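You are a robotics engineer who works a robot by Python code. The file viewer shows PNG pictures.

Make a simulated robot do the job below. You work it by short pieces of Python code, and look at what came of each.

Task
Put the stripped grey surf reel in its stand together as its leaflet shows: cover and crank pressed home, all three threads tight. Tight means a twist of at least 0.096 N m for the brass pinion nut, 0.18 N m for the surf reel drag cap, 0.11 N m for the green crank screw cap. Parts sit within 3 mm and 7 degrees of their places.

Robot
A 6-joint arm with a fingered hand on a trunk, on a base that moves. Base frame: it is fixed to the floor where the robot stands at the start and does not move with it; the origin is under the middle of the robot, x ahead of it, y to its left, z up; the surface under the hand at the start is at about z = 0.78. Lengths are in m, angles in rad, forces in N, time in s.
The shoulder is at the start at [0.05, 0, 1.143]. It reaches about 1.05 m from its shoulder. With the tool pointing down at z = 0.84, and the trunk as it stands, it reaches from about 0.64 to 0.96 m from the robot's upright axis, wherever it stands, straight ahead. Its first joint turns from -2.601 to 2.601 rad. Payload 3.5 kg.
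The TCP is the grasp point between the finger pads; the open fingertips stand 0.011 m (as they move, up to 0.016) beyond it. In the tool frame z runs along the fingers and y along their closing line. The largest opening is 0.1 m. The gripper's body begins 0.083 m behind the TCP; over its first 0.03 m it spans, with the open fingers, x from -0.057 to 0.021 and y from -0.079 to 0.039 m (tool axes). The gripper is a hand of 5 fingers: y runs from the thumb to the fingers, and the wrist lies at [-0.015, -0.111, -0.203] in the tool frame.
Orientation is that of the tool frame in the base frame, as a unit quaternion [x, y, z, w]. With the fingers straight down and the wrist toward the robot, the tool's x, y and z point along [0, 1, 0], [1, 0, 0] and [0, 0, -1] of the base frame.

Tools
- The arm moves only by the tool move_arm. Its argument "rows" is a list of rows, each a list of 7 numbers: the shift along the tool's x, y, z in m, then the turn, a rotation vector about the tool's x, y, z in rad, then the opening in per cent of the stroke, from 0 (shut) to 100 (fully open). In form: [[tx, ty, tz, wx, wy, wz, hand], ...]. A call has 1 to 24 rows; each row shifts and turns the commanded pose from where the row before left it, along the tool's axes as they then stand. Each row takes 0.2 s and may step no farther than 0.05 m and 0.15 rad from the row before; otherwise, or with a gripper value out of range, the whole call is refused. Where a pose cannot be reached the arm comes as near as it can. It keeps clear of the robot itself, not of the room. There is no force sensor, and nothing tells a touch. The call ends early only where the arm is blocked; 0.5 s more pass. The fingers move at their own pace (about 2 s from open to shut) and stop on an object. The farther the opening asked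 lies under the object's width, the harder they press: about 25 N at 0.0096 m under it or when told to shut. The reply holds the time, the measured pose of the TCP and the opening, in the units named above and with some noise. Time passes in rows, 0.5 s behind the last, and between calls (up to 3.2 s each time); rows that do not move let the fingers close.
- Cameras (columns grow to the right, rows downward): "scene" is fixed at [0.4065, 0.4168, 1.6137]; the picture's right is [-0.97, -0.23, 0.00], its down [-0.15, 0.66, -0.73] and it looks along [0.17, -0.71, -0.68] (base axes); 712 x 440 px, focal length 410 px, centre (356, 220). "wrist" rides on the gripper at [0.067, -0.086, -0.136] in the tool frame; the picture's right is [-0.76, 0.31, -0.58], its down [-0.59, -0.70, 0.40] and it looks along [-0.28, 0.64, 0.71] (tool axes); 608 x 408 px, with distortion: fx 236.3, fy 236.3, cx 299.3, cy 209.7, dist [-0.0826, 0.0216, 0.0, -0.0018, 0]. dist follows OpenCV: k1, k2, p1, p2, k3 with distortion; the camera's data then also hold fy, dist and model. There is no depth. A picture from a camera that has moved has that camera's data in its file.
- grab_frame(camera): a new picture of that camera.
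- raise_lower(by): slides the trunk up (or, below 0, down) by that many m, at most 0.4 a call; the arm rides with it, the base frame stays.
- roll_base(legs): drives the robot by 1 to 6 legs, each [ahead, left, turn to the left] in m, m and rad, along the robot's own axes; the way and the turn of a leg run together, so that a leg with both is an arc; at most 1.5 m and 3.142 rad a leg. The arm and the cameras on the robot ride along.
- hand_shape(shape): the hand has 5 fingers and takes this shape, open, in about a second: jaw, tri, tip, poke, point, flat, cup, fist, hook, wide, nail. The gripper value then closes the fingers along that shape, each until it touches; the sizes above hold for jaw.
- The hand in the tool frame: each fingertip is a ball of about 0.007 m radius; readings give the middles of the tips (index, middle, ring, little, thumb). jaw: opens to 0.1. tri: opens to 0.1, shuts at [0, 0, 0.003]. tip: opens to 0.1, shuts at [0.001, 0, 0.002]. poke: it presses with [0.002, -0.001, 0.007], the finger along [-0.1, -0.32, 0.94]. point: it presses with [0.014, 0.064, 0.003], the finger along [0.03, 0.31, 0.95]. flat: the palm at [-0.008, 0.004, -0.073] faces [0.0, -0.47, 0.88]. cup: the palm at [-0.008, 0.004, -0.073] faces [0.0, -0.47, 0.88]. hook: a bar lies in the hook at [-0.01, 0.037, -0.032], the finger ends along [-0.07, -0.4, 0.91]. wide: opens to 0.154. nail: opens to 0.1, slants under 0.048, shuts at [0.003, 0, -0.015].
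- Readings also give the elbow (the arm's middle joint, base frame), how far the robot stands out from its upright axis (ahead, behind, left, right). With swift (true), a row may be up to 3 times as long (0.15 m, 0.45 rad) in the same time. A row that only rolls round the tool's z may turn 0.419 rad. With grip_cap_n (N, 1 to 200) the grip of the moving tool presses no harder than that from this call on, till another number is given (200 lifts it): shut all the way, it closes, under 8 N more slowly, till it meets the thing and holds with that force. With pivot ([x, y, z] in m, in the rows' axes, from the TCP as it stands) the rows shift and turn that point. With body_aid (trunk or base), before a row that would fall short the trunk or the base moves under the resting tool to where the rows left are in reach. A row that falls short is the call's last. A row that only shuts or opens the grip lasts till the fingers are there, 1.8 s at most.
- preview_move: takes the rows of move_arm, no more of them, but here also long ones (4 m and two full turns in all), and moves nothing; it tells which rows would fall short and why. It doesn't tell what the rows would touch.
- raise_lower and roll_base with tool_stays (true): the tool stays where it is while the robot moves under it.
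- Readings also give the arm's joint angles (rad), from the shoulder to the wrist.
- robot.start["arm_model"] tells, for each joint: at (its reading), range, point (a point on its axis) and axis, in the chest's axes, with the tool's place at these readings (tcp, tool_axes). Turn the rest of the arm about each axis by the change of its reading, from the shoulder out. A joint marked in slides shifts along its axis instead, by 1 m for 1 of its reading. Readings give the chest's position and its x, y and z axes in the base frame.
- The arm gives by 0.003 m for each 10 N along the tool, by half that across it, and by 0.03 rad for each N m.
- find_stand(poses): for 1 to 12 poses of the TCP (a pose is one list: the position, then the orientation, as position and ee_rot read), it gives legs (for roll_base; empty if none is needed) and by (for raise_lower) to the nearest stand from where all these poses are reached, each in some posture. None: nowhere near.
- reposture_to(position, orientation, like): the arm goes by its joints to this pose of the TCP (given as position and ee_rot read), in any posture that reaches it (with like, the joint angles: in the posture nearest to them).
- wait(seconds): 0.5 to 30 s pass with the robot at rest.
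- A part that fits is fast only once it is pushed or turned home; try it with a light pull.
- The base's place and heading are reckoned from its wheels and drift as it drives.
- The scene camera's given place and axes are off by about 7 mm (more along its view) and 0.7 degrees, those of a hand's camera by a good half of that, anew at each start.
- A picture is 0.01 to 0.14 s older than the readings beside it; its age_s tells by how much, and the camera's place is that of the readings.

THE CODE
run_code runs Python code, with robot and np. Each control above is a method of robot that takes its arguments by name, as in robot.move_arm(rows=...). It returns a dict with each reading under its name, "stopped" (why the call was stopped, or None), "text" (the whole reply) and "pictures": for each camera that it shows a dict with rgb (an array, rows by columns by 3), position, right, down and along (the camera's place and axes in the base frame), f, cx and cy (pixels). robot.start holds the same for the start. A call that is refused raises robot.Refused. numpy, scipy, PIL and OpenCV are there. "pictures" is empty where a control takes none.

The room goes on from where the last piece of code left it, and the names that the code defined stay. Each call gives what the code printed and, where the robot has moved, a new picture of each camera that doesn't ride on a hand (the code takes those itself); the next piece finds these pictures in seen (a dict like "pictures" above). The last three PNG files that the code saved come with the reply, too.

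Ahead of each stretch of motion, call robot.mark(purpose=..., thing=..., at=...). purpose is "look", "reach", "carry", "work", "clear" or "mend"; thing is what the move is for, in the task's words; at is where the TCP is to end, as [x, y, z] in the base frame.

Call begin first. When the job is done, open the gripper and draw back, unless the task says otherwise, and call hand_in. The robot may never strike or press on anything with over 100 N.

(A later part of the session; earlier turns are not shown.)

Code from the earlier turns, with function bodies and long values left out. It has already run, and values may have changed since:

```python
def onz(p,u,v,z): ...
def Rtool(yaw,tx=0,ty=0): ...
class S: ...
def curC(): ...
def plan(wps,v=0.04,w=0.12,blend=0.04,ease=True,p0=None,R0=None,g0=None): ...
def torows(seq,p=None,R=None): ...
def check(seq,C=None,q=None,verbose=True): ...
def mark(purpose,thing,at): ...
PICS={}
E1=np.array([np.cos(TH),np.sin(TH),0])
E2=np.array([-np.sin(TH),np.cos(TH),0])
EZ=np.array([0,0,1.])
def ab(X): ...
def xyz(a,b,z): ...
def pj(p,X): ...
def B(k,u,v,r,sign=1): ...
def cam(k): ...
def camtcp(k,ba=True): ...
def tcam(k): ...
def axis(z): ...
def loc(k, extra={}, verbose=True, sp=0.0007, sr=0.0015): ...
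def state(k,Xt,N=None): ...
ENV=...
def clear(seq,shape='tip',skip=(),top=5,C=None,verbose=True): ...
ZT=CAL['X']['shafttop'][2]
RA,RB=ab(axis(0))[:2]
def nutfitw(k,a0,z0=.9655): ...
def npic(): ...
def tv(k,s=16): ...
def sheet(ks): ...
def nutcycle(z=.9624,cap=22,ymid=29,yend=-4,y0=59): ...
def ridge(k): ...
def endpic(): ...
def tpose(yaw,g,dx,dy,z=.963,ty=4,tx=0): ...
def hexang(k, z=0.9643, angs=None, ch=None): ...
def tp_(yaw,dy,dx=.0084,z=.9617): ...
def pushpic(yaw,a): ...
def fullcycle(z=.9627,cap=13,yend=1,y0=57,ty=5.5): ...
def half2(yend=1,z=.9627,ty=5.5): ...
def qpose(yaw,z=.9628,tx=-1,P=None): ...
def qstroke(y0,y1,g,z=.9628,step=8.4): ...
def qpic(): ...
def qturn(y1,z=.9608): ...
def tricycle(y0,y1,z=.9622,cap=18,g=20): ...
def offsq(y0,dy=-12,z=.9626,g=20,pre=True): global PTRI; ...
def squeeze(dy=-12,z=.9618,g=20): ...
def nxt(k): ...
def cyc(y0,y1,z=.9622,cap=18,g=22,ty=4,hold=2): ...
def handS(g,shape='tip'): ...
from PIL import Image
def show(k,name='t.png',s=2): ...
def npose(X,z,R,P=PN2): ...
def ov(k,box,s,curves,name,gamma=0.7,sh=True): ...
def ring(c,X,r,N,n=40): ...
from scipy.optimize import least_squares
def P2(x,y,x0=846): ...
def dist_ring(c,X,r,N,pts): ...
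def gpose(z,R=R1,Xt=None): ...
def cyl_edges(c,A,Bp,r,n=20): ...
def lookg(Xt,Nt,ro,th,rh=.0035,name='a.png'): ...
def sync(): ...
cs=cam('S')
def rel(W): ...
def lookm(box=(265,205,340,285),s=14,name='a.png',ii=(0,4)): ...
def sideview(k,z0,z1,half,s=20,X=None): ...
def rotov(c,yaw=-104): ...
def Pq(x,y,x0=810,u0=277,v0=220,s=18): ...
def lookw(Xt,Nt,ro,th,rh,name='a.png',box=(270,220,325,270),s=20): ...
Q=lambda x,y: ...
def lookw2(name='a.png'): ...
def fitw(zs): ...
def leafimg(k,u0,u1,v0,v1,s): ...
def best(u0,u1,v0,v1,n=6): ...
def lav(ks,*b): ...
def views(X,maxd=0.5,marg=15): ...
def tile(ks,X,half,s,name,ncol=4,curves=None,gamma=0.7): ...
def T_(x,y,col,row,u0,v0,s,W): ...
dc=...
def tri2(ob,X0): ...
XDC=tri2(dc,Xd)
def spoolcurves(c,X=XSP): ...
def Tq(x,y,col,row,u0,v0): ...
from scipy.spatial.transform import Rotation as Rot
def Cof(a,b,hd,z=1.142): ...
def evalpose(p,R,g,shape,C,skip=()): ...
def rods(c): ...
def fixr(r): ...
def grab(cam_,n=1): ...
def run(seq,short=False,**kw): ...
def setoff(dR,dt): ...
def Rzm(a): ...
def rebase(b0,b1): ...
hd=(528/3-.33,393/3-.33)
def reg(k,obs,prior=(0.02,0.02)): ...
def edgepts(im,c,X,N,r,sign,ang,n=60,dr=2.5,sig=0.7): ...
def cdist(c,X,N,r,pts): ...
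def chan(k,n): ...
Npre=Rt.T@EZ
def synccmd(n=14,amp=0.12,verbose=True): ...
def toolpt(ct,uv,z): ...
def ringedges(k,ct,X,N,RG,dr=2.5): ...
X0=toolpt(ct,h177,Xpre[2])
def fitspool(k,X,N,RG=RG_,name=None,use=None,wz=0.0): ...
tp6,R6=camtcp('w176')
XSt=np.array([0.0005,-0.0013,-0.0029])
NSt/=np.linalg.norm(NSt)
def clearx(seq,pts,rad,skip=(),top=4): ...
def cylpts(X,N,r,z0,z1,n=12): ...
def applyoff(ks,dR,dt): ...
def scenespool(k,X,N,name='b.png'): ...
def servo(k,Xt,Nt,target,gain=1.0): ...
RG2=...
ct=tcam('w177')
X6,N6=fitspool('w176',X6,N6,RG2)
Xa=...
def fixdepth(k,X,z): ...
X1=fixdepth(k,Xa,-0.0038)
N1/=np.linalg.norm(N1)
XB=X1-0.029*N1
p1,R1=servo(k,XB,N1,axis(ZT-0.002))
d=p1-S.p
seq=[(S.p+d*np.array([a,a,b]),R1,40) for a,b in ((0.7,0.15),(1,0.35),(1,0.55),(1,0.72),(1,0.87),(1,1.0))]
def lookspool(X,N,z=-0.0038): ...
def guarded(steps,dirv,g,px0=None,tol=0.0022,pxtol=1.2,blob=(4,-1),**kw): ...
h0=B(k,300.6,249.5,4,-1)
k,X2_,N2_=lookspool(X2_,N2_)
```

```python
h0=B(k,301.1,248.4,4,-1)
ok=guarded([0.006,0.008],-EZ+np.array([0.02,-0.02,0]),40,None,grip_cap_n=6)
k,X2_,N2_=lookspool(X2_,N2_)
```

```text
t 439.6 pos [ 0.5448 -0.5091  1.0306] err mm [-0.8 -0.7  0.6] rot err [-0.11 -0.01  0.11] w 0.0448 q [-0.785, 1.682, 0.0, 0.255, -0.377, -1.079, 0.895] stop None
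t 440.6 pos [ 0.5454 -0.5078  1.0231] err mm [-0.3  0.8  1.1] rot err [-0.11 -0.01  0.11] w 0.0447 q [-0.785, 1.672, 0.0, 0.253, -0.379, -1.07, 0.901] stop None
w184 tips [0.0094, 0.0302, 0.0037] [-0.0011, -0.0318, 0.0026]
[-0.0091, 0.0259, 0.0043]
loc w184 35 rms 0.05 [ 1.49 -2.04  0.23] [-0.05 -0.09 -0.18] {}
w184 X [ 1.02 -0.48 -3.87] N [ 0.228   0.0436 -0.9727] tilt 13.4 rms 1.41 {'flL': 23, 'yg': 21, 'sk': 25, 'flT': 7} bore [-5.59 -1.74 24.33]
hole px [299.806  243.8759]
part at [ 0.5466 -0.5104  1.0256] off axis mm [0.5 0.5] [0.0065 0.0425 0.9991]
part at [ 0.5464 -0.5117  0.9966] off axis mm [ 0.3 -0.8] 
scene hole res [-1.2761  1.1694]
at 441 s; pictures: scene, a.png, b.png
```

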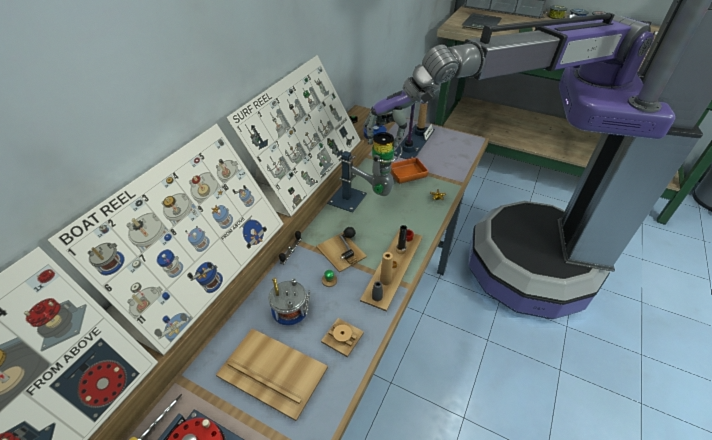

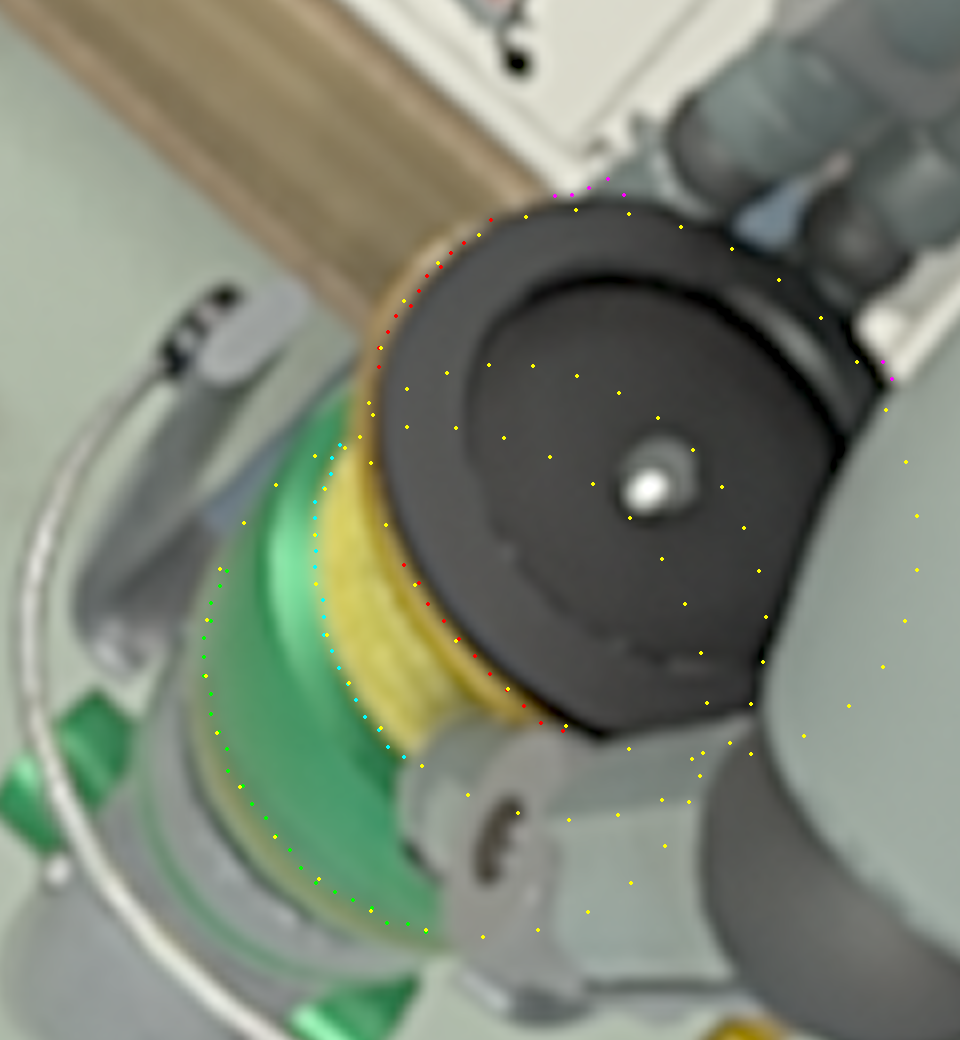

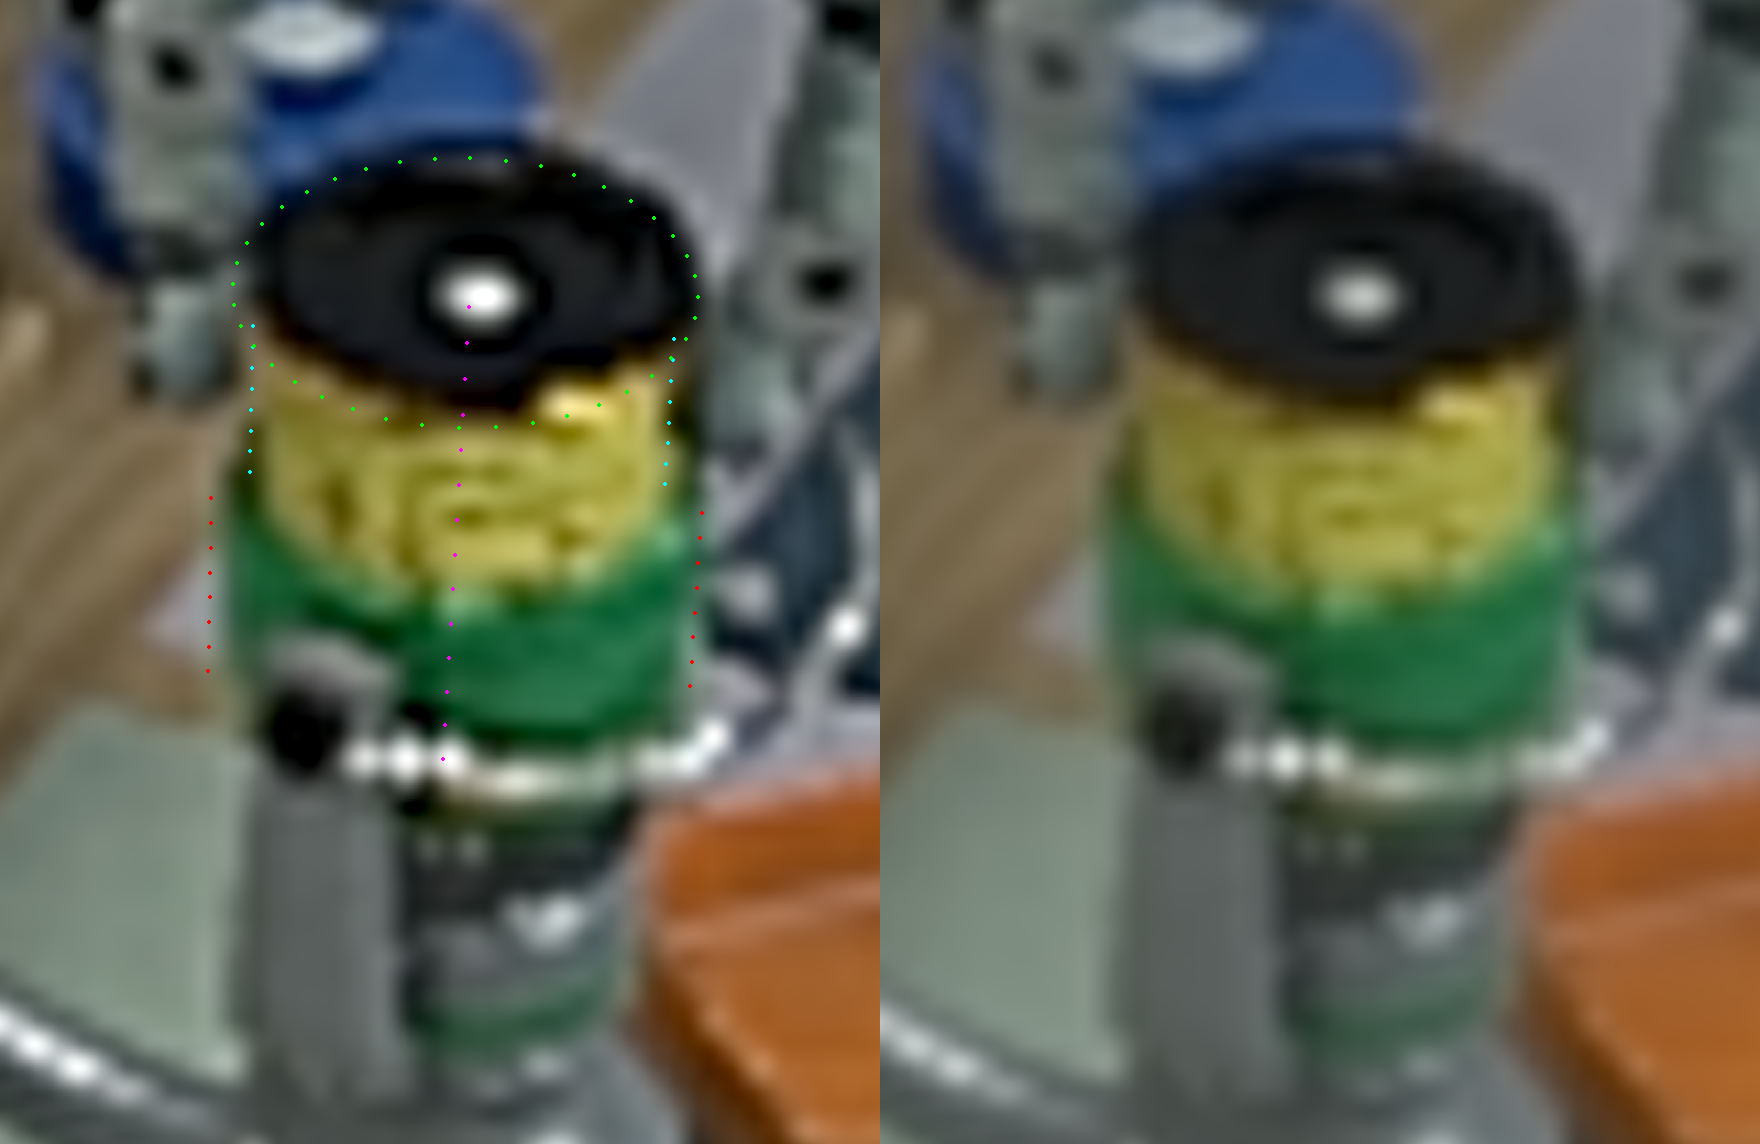

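```python
ok=guarded([0.008],-EZ,40,None,grip_cap_n=6)
if ok:
    r=run([(S.p,S.R,66),(S.p,S.R,66)],grip_cap_n=15)
k=npic(); PICS[k]['rgb']=grab('wrist',16)['rgb']; loc(k,sp=0.002,sr=0.003); c=cam(k)
def spoolw(c,zh): 
    X=axis(zh); return [np.vstack([ring(c,X+RG2[n][1]*EZ,RG2[n][0],EZ,40) for n in ('yg','sk','flL')]),ring(c,axis(ZT),.003,EZ,12),ring(c,X,.003,EZ,12)]
ov(k,(200,190,340,330),8,spoolw(c,1.0145)+rotov(c),'a.png',0.6)
```

```text
t 441.5 pos [ 0.5454 -0.5096  1.015 ] err mm [-0.3 -1.   1. ] rot err [-0.11 -0.01  0.11] w 0.0447 q [-0.785, 1.662, 0.0, 0.253, -0.38, -1.059, 0.904] stop None
t 443.4 pos [ 0.5454 -0.5098  1.0146] err mm [-0.3 -1.2  0.6] rot err [-0.11 -0.01  0.11] w 0.0699 q [-0.785, 1.66, 0.0, 0.253, -0.38, -1.059, 0.904] stop None
w185 tips [0.0088, 0.04, 0.0037] [-0.0004, -0.0413, 0.0022]
loc w185 36 rms 0.05 [ 1.71 -0.56 -0.62] [ 0.03 -0.07 -0.11] {}
at 443 s; pictures: scene, a.png
```

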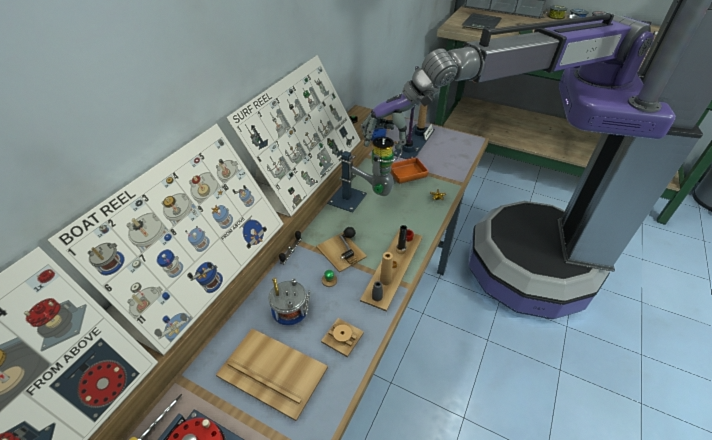

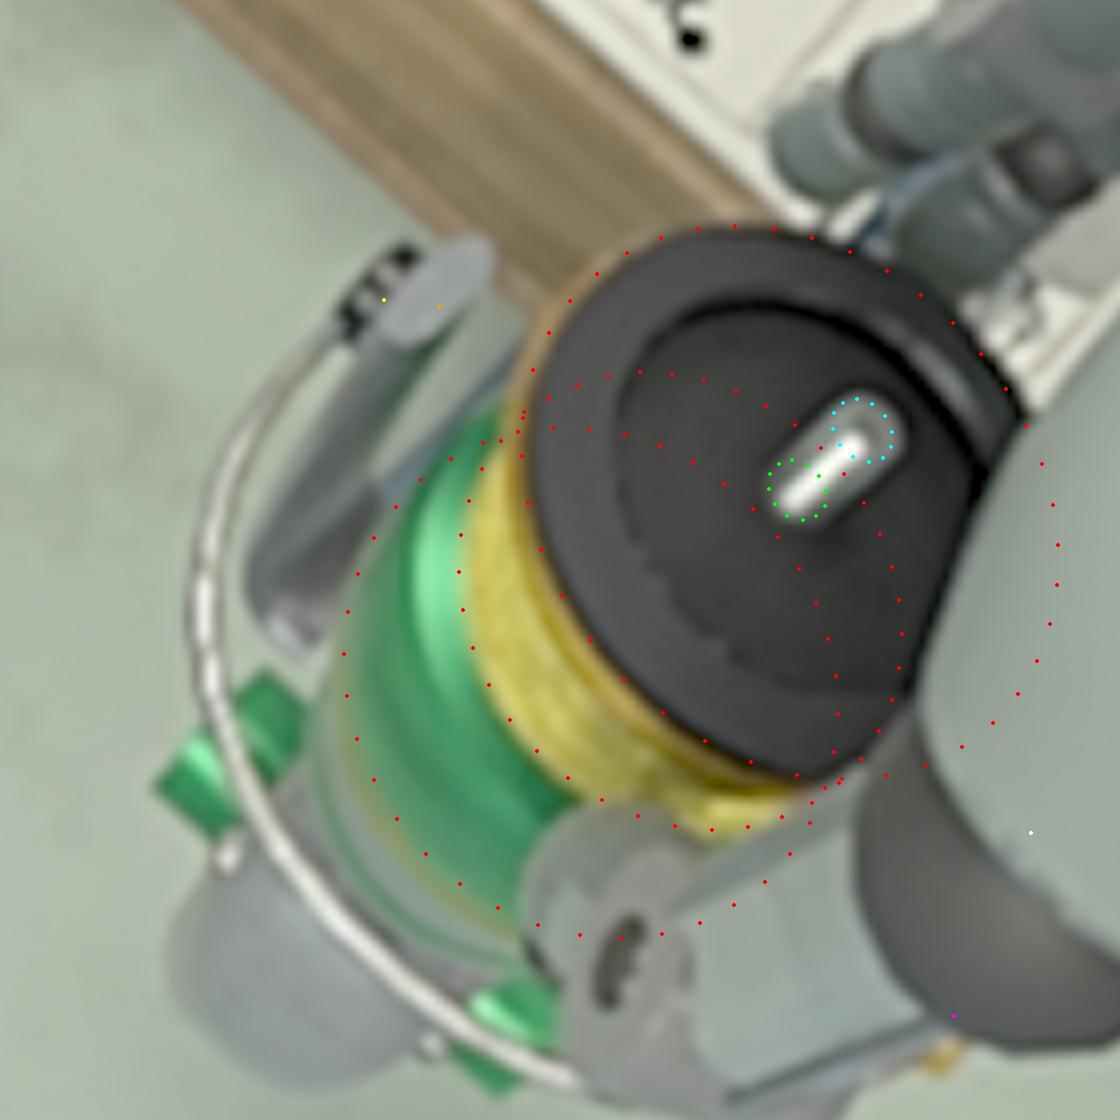

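```python
c5=cam('w175')
for uv in [(560,872),(655,1045),(745,1200),(497,742)]: print('floor/wall',ab(onz(c5,uv[0]/3-.33,uv[1]/3-.33,0.0)))
for uv in [(648,520),(492,220)]: print('table back',ab(onz(c5,uv[0]/3-.33,uv[1]/3-.33,0.779)))
dc['w175']=hd; dc['w180']=(1234/3-.33,986/3-.33); XDC=tri2(dc,XDC)
C=curC()
for yw,tx,ty in [(80,0,-6),(85,0,-8),(90,0,-8),(90,-5,-10),(95,0,-10),(100,0,-12),(105,0,-14),(113,0,-16)]:
    R=Rtool(yw-14,tx,ty); p=np.array([XDC[0],XDC[1],0.797])
    q,e,cl=evalpose(p,R,25,'tri',C,skip=('table',)); q2,e2,cl2=evalpose(p+[0,0,0.15],R,25,'tri',C,skip=('table',))
    t=robot.preview_move(rows=[[*map(float,S.R.T@(p-S.p)),*map(float,Rot.from_matrix(S.R.T@R).as_rotvec()),25]])['text'].split('\n')[0][:150]
    print((yw,tx,ty),np.round(q,2),round(e,4),cl,'| hi',np.round(q2[[3,5]],2),t)
```

```text
floor/wall [ 1.0205 -1.1173  0.    ]
floor/wall [ 1.0197 -1.4351  0.    ]
floor/wall [ 1.0208 -1.7235  0.    ]
floor/wall [ 1.0282 -0.8786  0.    ]
table back [ 1.0147 -0.9104  0.779 ]
table back [ 1.0205 -0.5914  0.779 ]
[ 0.7436 -0.9999  0.7972] ab [ 0.9634 -0.7903  0.7972] {'w22': array([0.8, 0.1]), 'w23': array([-0.3,  0.1]), 'w21': array([-0.6,  0.3]), 'w15': array([0., 0.]), 'w16': array([-0. , -0.3]), 'w151': array([-0.4, -0.8]), 'w175': array([-0. ,  0.1]), 'w180': array([0.9, 0.3])}
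(80, 0, -6) [ 0.02  1.39  0.    0.32  0.63 -1.11 -1.42] 0.0 [('wall', 25, 'palm'), ('rodB', 52, 'forearm'), ('blue', 61, 'index')] | hi [ 0.3  -1.27] every row is in reach
(85, 0, -8) [ 0.03  1.39  0.    0.32  0.64 -1.14 -1.52] 0.0 [('wall', 30, 'palm'), ('rodB', 53, 'forearm'), ('blue', 57, 'index')] | hi [ 0.31 -1.29] every row is in reach
(90, 0, -8) [ 0.03  1.39  0.    0.33  0.66 -1.19 -1.6 ] 0.0 [('wall', 32, 'palm'), ('rodB', 53, 'forearm'), ('blue', 55, 'index')] | hi [ 0.32 -1.34] every row is in reach
(90, -5, -10) [ 0.05  1.38  0.    0.32  0.76 -1.16 -1.67] 0.0 [('wall', 35, 'palm'), ('blue', 55, 'index'), ('rodB', 65, 'forearm')] | hi [ 0.31 -1.3 ] every row is in reach
(95, 0, -10) [ 0.03  1.39  0.    0.33  0.67 -1.22 -1.69] 0.0 [('wall', 35, 'wrist'), ('blue', 52, 'index'), ('rodB', 54, 'forearm')] | hi [ 0.32 -1.37] every row is in reach
(100, 0, -12) [ 0.04  1.39  0.    0.33  0.68 -1.24 -1.79] 0.0014 [('wall', 32, 'wrist'), ('blue', 49, 'index'), ('rodB', 55, 'forearm')] | hi [ 0.32 -1.39] every row is in reach
(105, 0, -14) [ 0.04  1.39  0.    0.33  0.7  -1.27 -1.89] 0.0037 [('wall', 29, 'wrist'), ('blue', 47, 'index'), ('rodB', 56, 'forearm')] | hi [ 0.32 -1.42] every row is in reach
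(113, 0, -16) [ 0.04  1.39  0.    0.33  0.71 -1.32 -2.03] 0.0111 [('wall', 19, 'wrist'), ('blue', 45, 'index'), ('rodB', 58, 'forearm')] | hi [ 0.33 -1.48] would fall short: row 1 (row 1: joint 3 at its end (1 is at the shoulder); short by 0.011 m and 0.035 rad; the last pose is in reach with the trunk mo
at 443 s; pictures: scene
```

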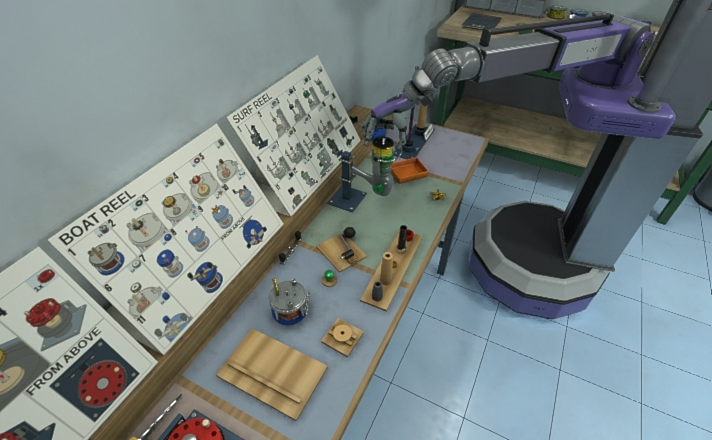

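```python
c6=cam('w176')
for uv in [(637,1090),(633,1150),(628,1215)]: print('w176 floor/wall',ab(onz(c6,uv[0]/3-.33,uv[1]/3-.33,0.0)))
for uv in [(1171,1022),(1160,930),(1078,462)]: print('w176 table back',ab(onz(c6,uv[0]/3-.33,uv[1]/3-.33,0.779)))
def wl(c): return [pj(c,np.array([xyz(a,b,z) for b in np.arange(-1.7,-0.5,0.02)])) for a,z in ((1.02,0),(1.035,0),(1.02,0.779),(1.035,0.779))]
I1=ov('w175',(100,0,300,408),3,wl(c5),None,0.8); I2=ov('w176',(180,100,480,408),3.97,wl(c6),None,0.8)
A1,A2=np.array(I1),np.array(I2); h=min(len(A1),len(A2)); Image.fromarray(np.hstack([A1[:h],A2[:h]])).save('a.png')
ov(PICS['scA'],(330,60,470,180),8,wl(cs),'b.png',0.8)
```

```text
w176 floor/wall [ 1.02   -0.9992  0.    ]
w176 floor/wall [ 1.0219 -1.0624  0.    ]
w176 floor/wall [ 1.0231 -1.1271  0.    ]
w176 table back [ 1.0142 -0.9139  0.779 ]
w176 table back [ 1.0174 -0.8747  0.779 ]
w176 table back [ 1.0226 -0.5894  0.779 ]
at 443 s; pictures: a.png, b.png
```

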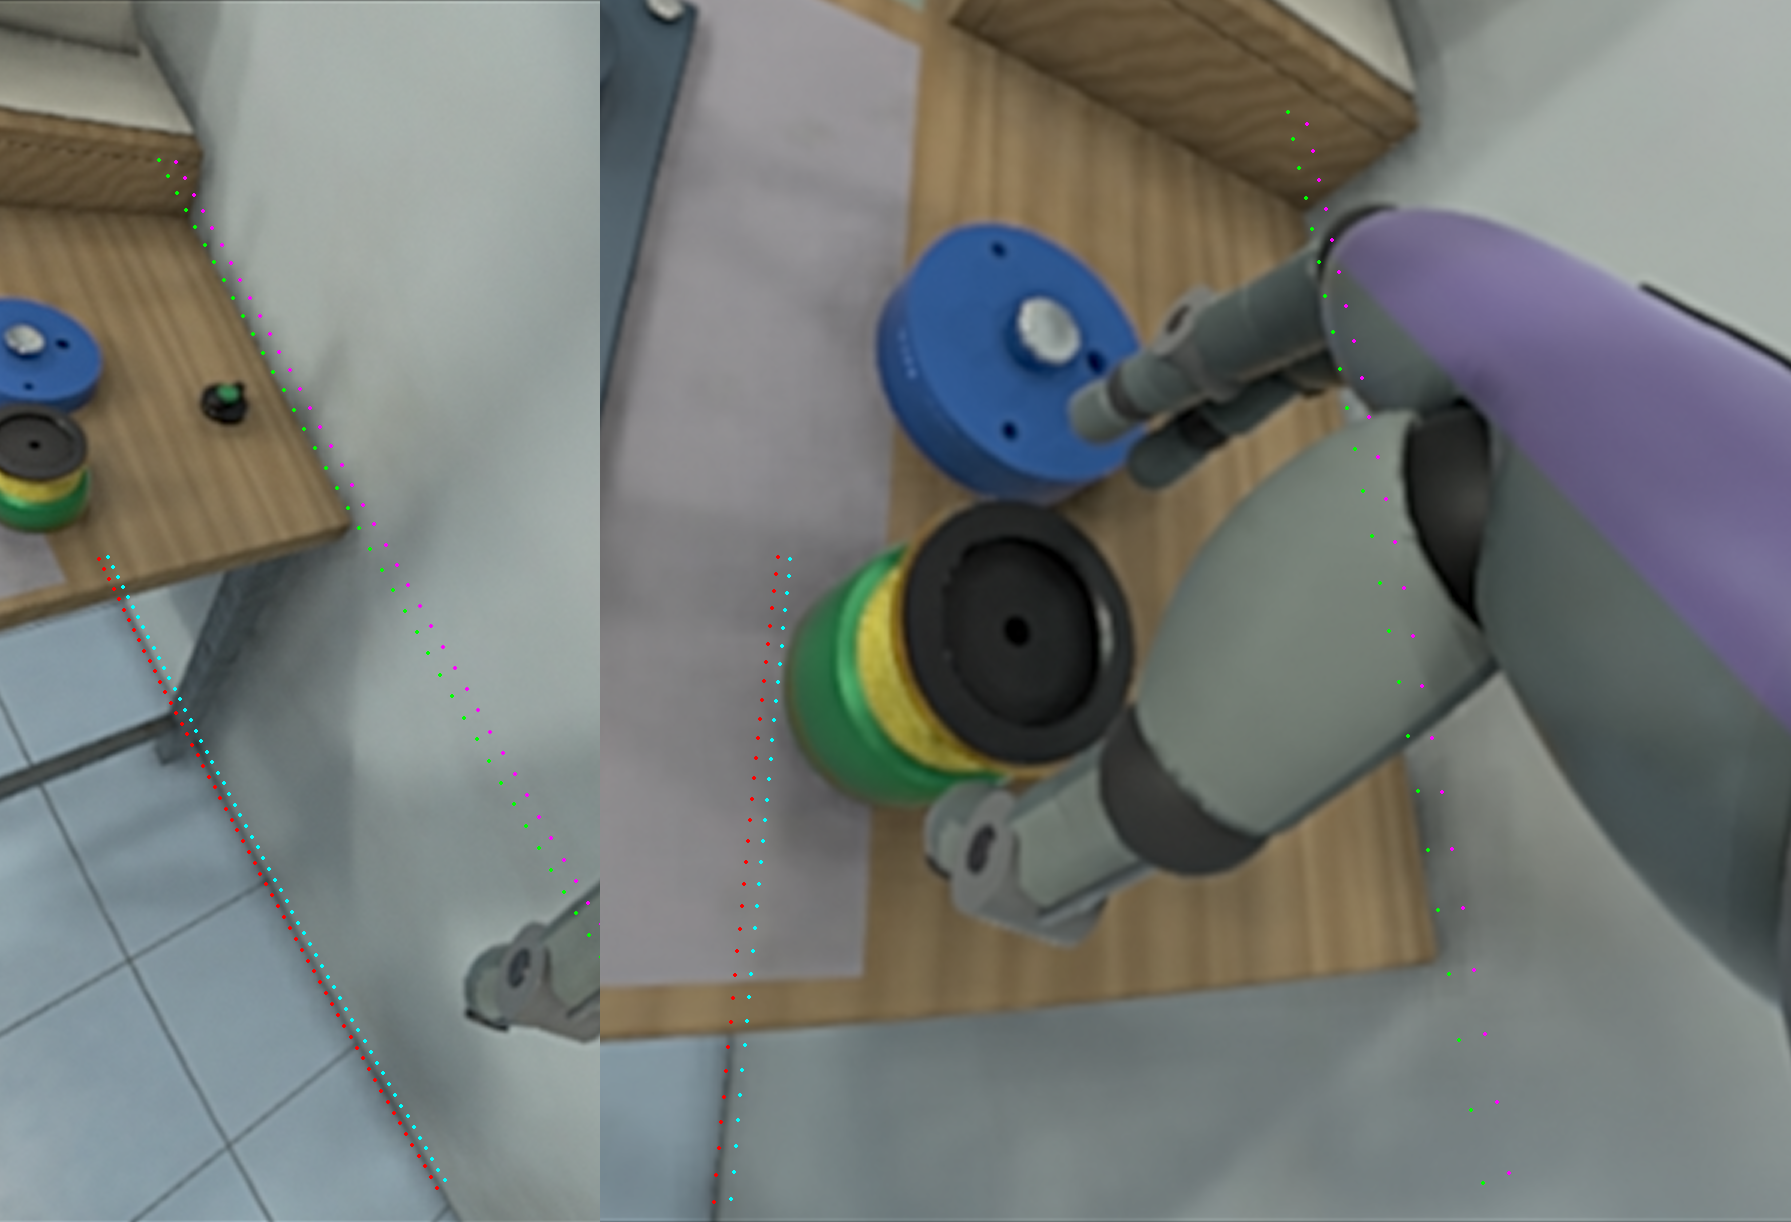

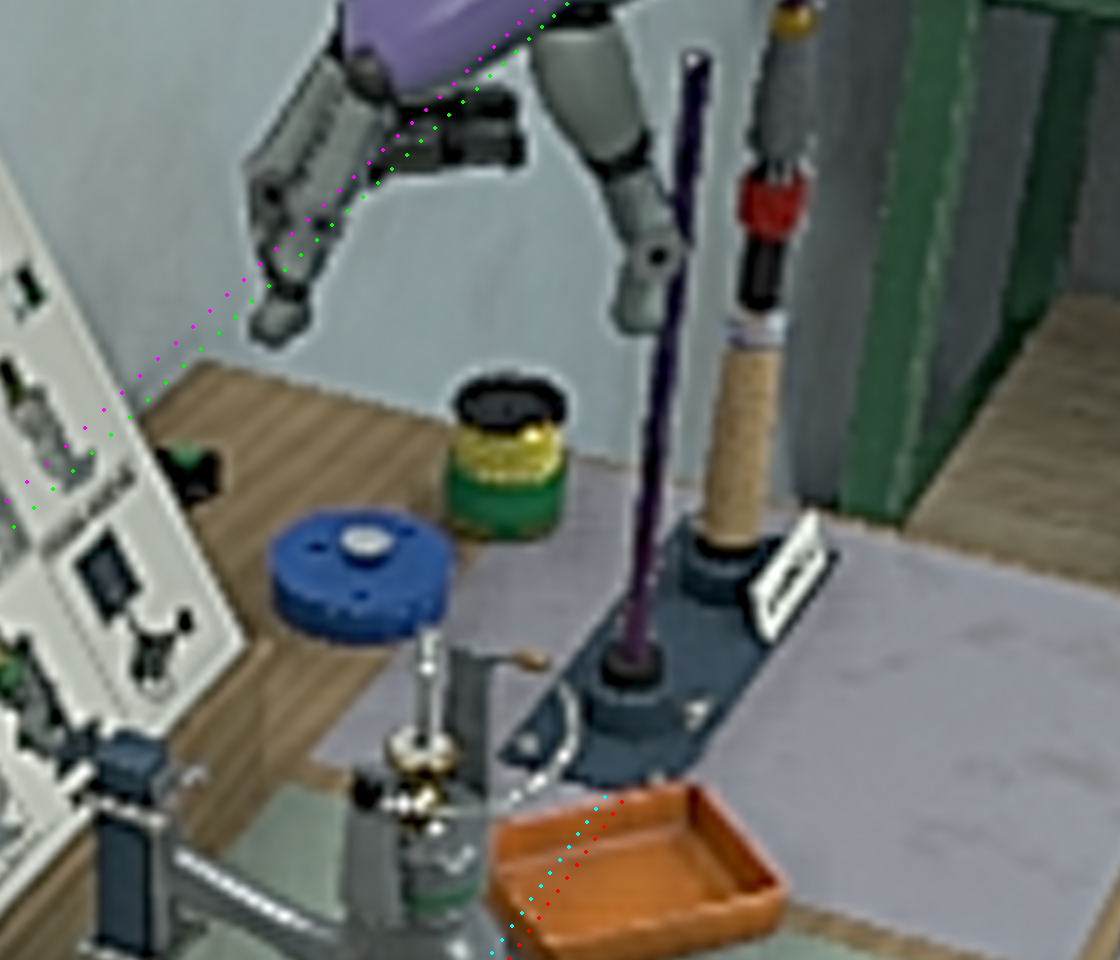

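```python
ENV['wall']=lambda A: 1.020-A[:,0]
ENV['spool']=lambda A: np.hypot(np.maximum(np.hypot(A[:,0]-RA,A[:,1]-RB)-0.029,0),np.maximum(np.maximum(A[:,2]-1.0187,0.958-A[:,2]),0))
for yw,tx,ty in [(85,0,-12),(90,0,-12),(90,-4,-12),(90,-4,-15),(95,-3,-14)]:
    R=Rtool(yw-14,tx,ty); p=np.array([XDC[0],XDC[1],0.798])
    q,e,cl=evalpose(p,R,25,'tri',C,skip=('table',)); print((yw,tx,ty),np.round(q,3),round(e,4),cl)
Rc_=Rtool(90-14,-2,-13); PT3=np.array([0,-0.0017,0.0033])
pc=np.array([XDC[0],XDC[1],0.795])-Rc_@PT3
wps=[(S.p+[0,0,0.045],S.R,66,0.025),(xyz(0.70,-0.50,1.14),Rtool(35-14,0,0),55,0.045),(xyz(0.84,-0.72,1.135),Rtool(62-14,0,-6),40,0.045),(xyz(0.915,-0.80,1.03),Rtool(84-14,-2,-12),30,0.045),(pc+[0,0,0.09]-0.012*E1,Rc_,28,0.04),(pc+[0,0,0.03]-0.004*E1,Rc_,28,0.018)]
seq=plan(wps); print(len(seq)); check(seq); clear(seq,'tri',top=8); clear(seq[6:],'tri',top=6)
print(robot.preview_move(rows=torows(seq)[:24])['text'][:300])
```

```text
(85, 0, -12) [ 0.021  1.388  0.     0.306  0.641 -1.075 -1.559] 0.0 [('wall', 16, 'palm'), ('rodB', 53, 'forearm'), ('blue', 55, 'index')]
(90, 0, -12) [ 0.027  1.39   0.     0.315  0.661 -1.132 -1.639] 0.0 [('wall', 18, 'curled'), ('blue', 53, 'index'), ('rodB', 55, 'forearm')]
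(90, -4, -12) [ 0.045  1.379  0.     0.314  0.743 -1.133 -1.682] 0.0 [('wall', 18, 'curled'), ('blue', 54, 'index'), ('rodB', 64, 'forearm')]
(90, -4, -15) [ 0.042  1.375  0.     0.304  0.75  -1.086 -1.718] 0.0 [('wall', 21, 'curled'), ('blue', 52, 'index'), ('rodB', 64, 'forearm')]
(95, -3, -14) [ 0.044  1.381  0.     0.317  0.74  -1.164 -1.768] 0.0 [('wall', 21, 'curled'), ('blue', 51, 'index'), ('rodB', 63, 'forearm')]
23
n 23 max ik err 0.0 qmin [-0.78  1.42  0.    0.19 -0.37 -1.3  -1.64] qmax [ 0.03  1.87  0.    0.3   0.69 -1.07  0.9 ] max dq 0.19
  clear: spool 4(middle@0), bail 18(thumb@0), wall 24(curled@22), shaft 29(middle@0), armL 34(index@0), table 38(index@22), armR 41(thumb@0), blue 56(index@22)
  clear: wall 24(curled@16), table 38(index@16), blue 56(index@16), rodB 58(forearm@13), rodA 82(thumb@2), leaf 146(middle@3)
every row is in reach
fingertips at the last pose, as now bent (base frame): [[0.741, -0.96, 0.824], [0.758, -0.963, 0.828], [0.748, -1.021, 0.873], [0.755, -1.023, 0.883], [0.729, -1.04, 0.825]]
at 443 s; pictures: scene
```

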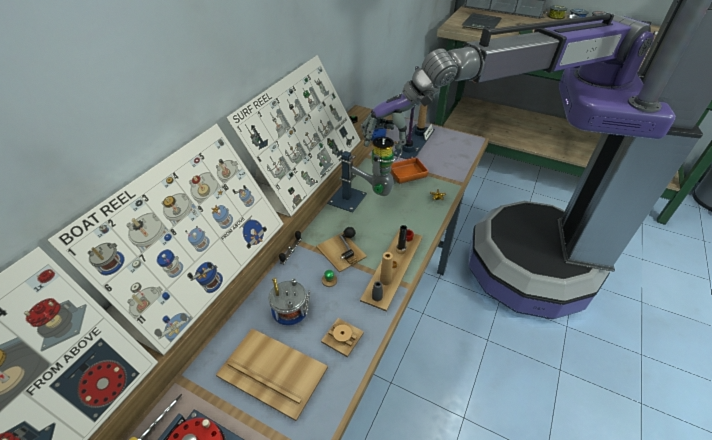

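```python
mark('reach','surf reel drag cap',pc)
r=run(seq,grip_cap_n=8)
k=npic(); PICS[k]['rgb']=grab('wrist',16)['rgb']; c=cam(k)
ov(k,(0,0,608,408),3,[[pj(c,XDC)[0]],ring(c,[XDC[0],XDC[1],0.778],.0175,EZ)]+wl(c)[2:3],'a.png',0.7,sh=False)
```

```text
t 449.0 pos [ 0.7386 -0.9977  0.8294] err mm [-0.7 -0.5  1.1] rot err [-0.23  0.2  -0.07] w 0.0298 q [0.028, 1.424, 0.0, 0.3, 0.684, -1.145, -1.635] stop None
w186 tips [0.0089, 0.0209, 0.0044] [0.0003, -0.022, 0.0033]
at 449 s; pictures: scene, a.png
```

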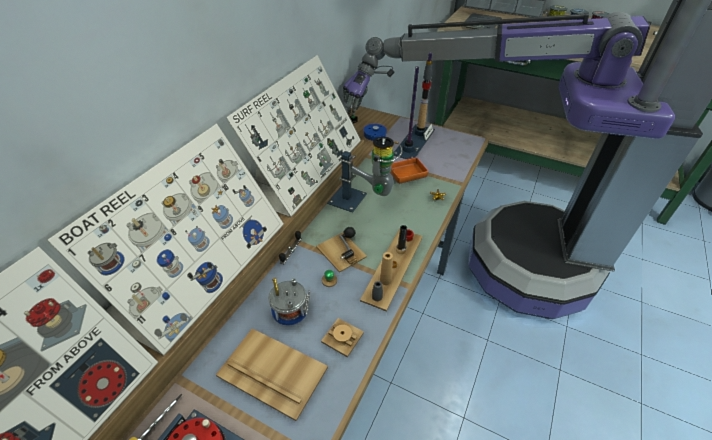

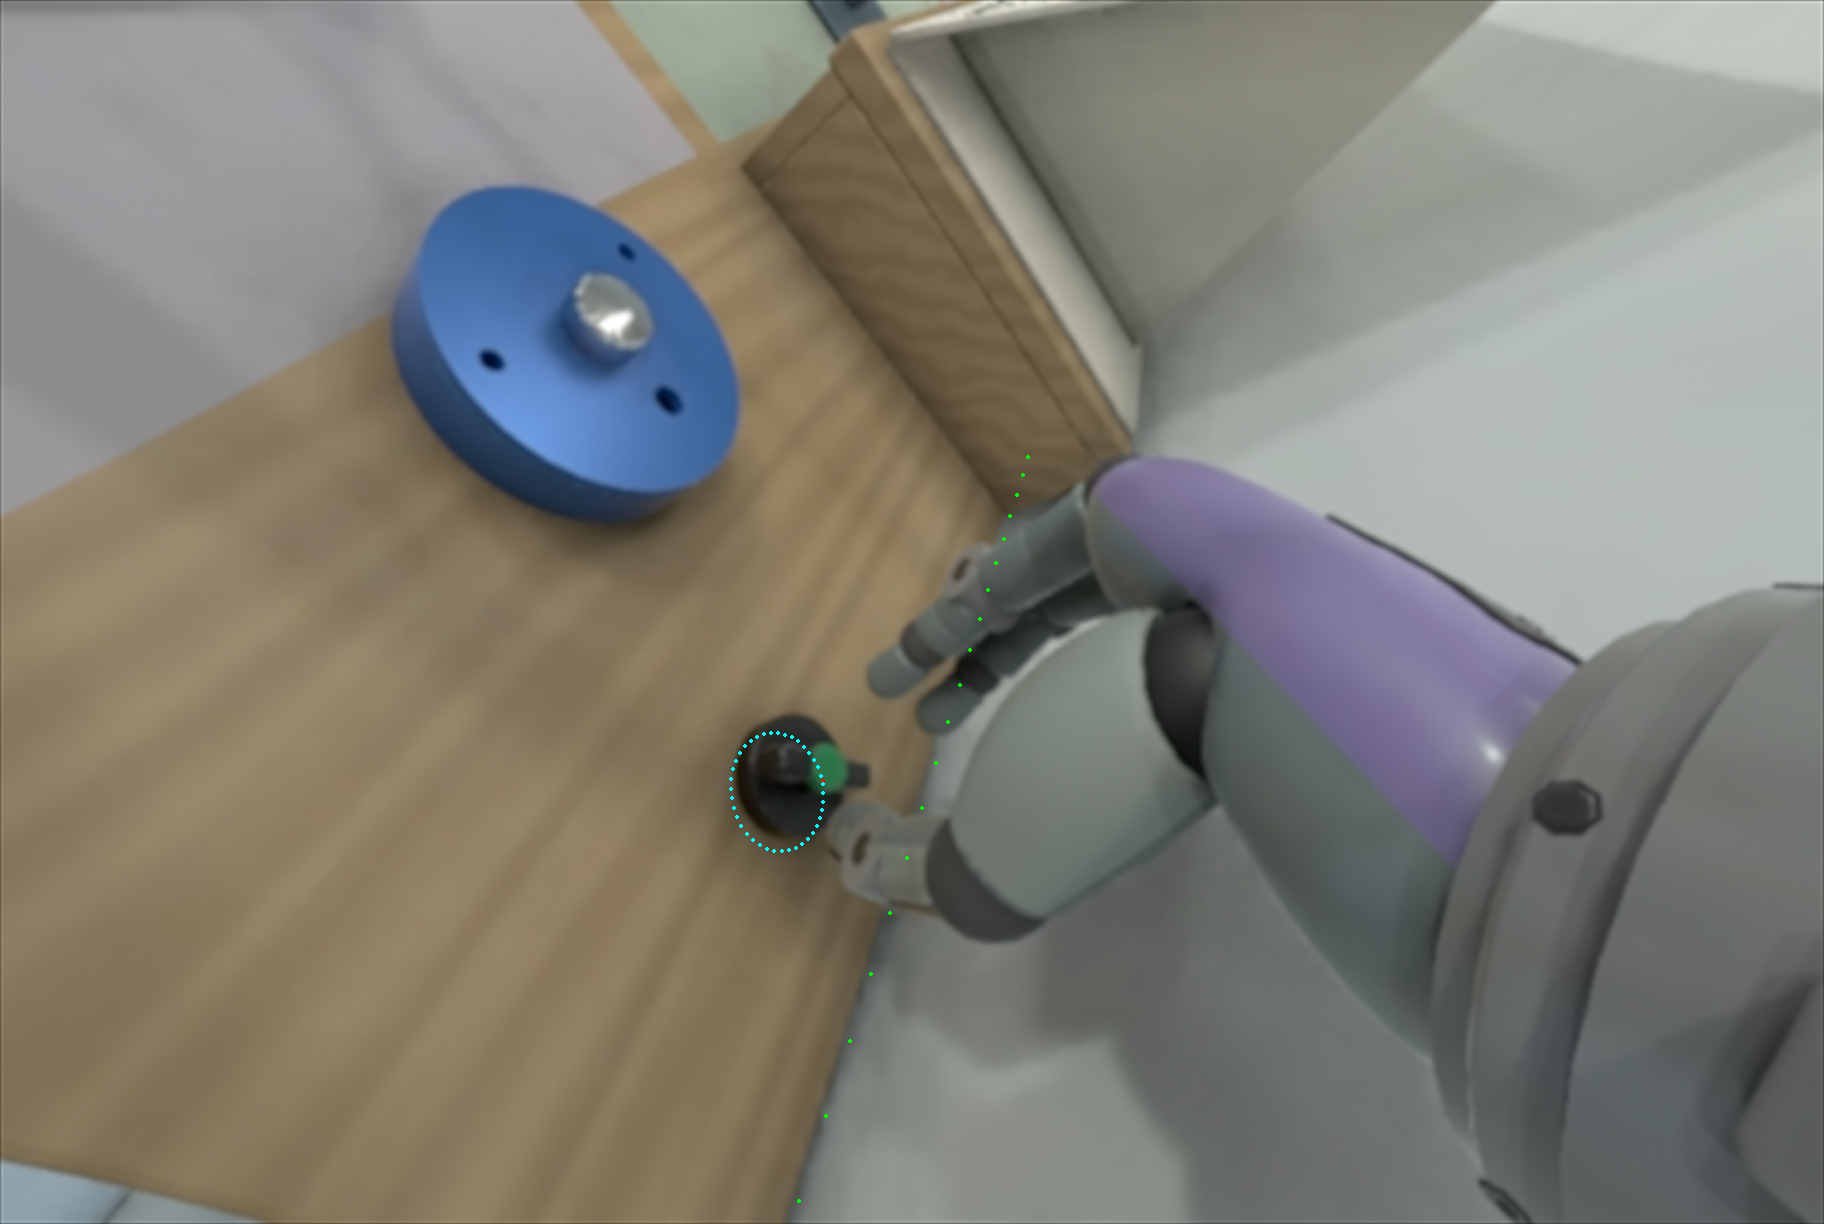

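```python
def capmodel(c,X,N,D,rd=.0175,hd_=.0075,hb=.020,tb=.003,lb=.0165,rh=.007,hh=.0215):
    "X: centre of the underside, N: up, D: along the bar"
    Wd=np.cross(N,D); t=np.linspace(0,1,8)[:,None]; seg=lambda A,B_: A+(B_-A)*t
    P_=[]
    cs_=[X+hb*N+sx*lb*D+sy*tb*Wd for sx,sy in ((1,1),(1,-1),(-1,-1),(-1,1))]
    for i in range(4): P_+=[seg(cs_[i],cs_[(i+1)%4]),seg(cs_[i],cs_[i]-(hb-hd_)*N)]
    return [ring(c,X,rd,N),ring(c,X+hd_*N,rd,N),pj(c,np.vstack(P_)),ring(c,X+hh*N,rh,N,20)]
def dirab(deg): return np.cos(np.radians(deg))*E1+np.sin(np.radians(deg))*E2
Xg=onz(c,827/3-.33,767/3-.33,0.7985); print(Xg,ab(Xg))
Xc=np.array([Xg[0],Xg[1],0.778])
I1=ov(k,(238,230,298,288),15,capmodel(c,Xc,EZ,dirab(23)),None,0.45); I2=ov(k,(238,230,298,288),15,[],None,0.45)
Image.fromarray(np.hstack([np.array(I1),np.array(I2)])).save('a.png')
```

```text
[ 0.7428 -0.9961  0.7985] [ 0.9617 -0.7869  0.7985]
at 449 s; pictures: a.png
```

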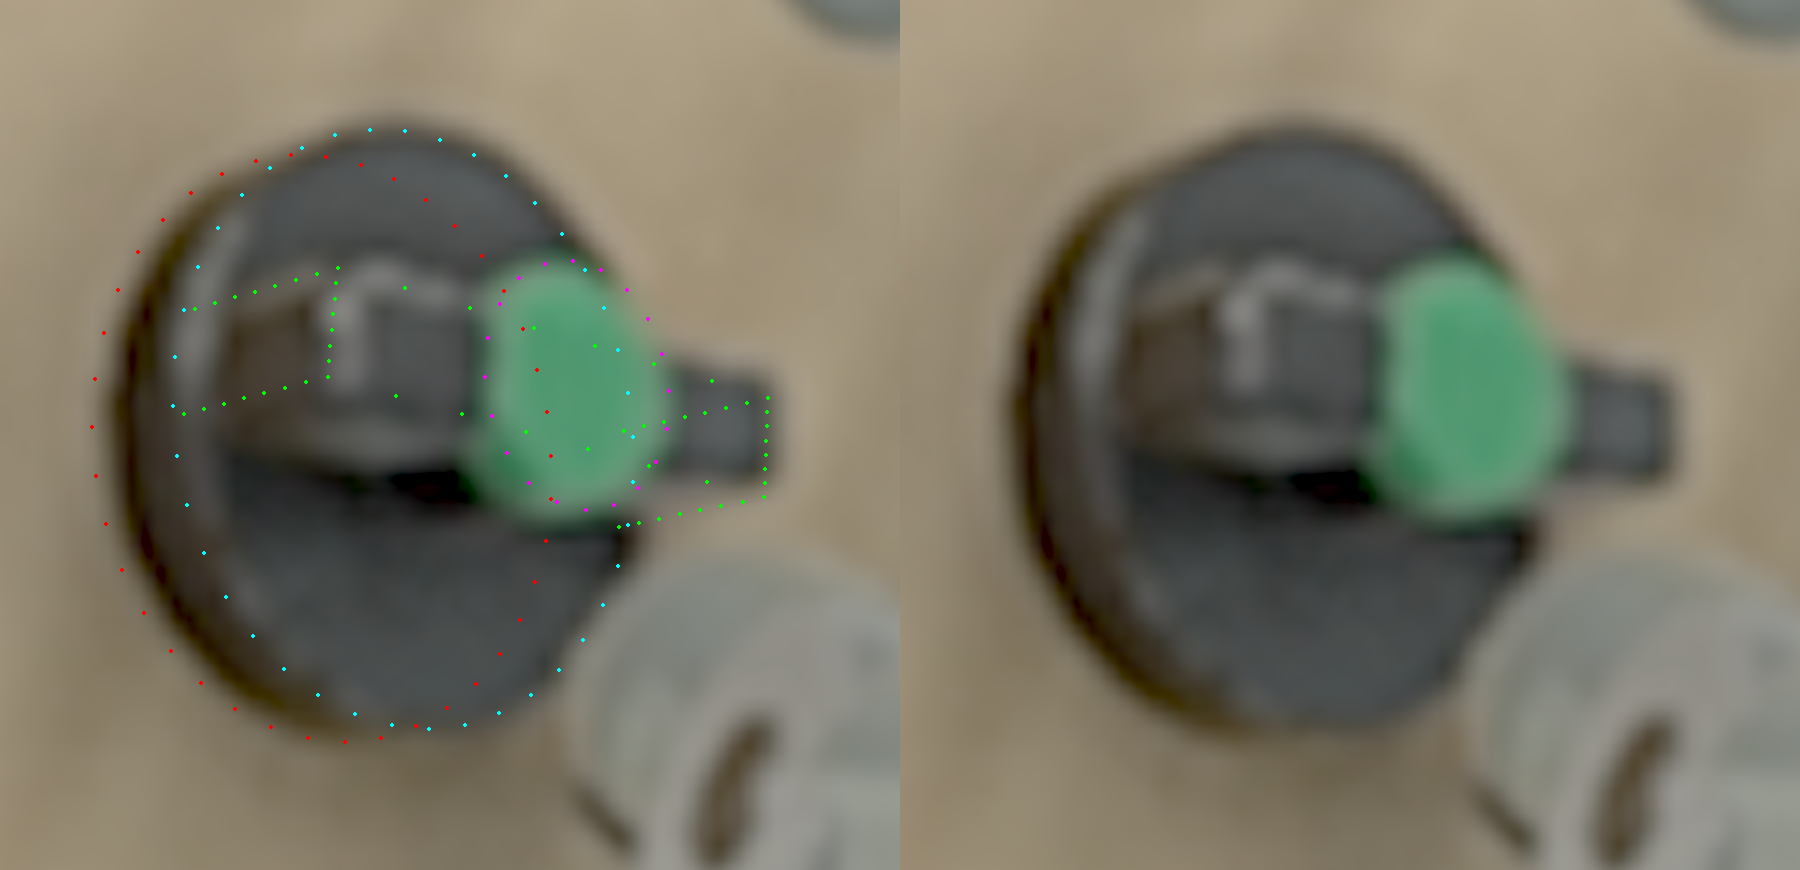

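```python
Xc=np.array([Xg[0],Xg[1],0.780]); DB=dirab(27)
Rc_=Rtool(91-14,-3,-9); PT3=np.array([-0.001,-0.0012,0.0036])
tp,Rt=camtcp(k); print('tcp now',tp,'cmd',S.p)
pc=np.array([Xc[0],Xc[1],0.7950])-Rc_@PT3
pcmd=pc-(0.5*(tp-S.p))
seq=plan([(pcmd+[0,0,0.015],Rc_,27,0.012),(pcmd,Rc_,27,0.006)]); print(len(seq)); check(seq); clear(seq,'tri')
t=robot.preview_move(rows=torows(seq))['text'].split('\n')[0]; print(t)
if 'every row' in t:
    r=run(seq,grip_cap_n=8)
    k=npic(); PICS[k]['rgb']=grab('wrist',16)['rgb']; c=cam(k); tp,Rt=camtcp(k); tips=np.array(PICS[k]['tips']); print(tips[1])
    print('balls',[np.round(tp+Rt@tips[i]-Xc,4) for i in (0,1,4)],'cap in tool',Rt.T@(Xc+[0,0,.015]-tp))
    I1=ov(k,(262,215,332,290),13,capmodel(c,Xc,EZ,DB,hd_=.006,hb=.018,tb=.0036,lb=.016,hh=.0195),None,0.45); I2=ov(k,(262,215,332,290),13,[],None,0.45)
    Image.fromarray(np.hstack([np.array(I1),np.array(I2)])).save('a.png')
```

```text
tcp now [ 0.7391 -0.9988  0.8292] cmd [ 0.7393 -0.9972  0.8283]
5
n 5 max ik err 0.0 qmin [ 0.03  1.39  0.    0.31  0.7  -1.2  -1.64] qmax [ 0.03  1.42  0.    0.32  0.72 -1.16 -1.63] max dq 0.03
  clear: table 7(thumb@4), wall 17(palm@3), blue 51(index@4), rodB 58(forearm@4), shelf 161(index@4)
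every row is in reach
t 450.2 pos [ 0.7413 -0.9934  0.8   ] err mm [-0.3  0.6  2. ] rot err [ 0.14 -0.02 -0.17] w 0.028 q [0.033, 1.388, 0.0, 0.323, 0.717, -1.183, -1.641] stop None
w187 tips [0.0089, 0.0199, 0.0038] [-0.0003, -0.0213, 0.002]
[-0.0086  0.0215  0.0038]
balls [array([-0.0045,  0.0217,  0.014 ]), array([0.0127, 0.0191, 0.0169]), array([-0.0053, -0.0206,  0.0151])] cap in tool [-0.0006 -0.0001  0.0033]
at 450 s; pictures: scene, a.png
```

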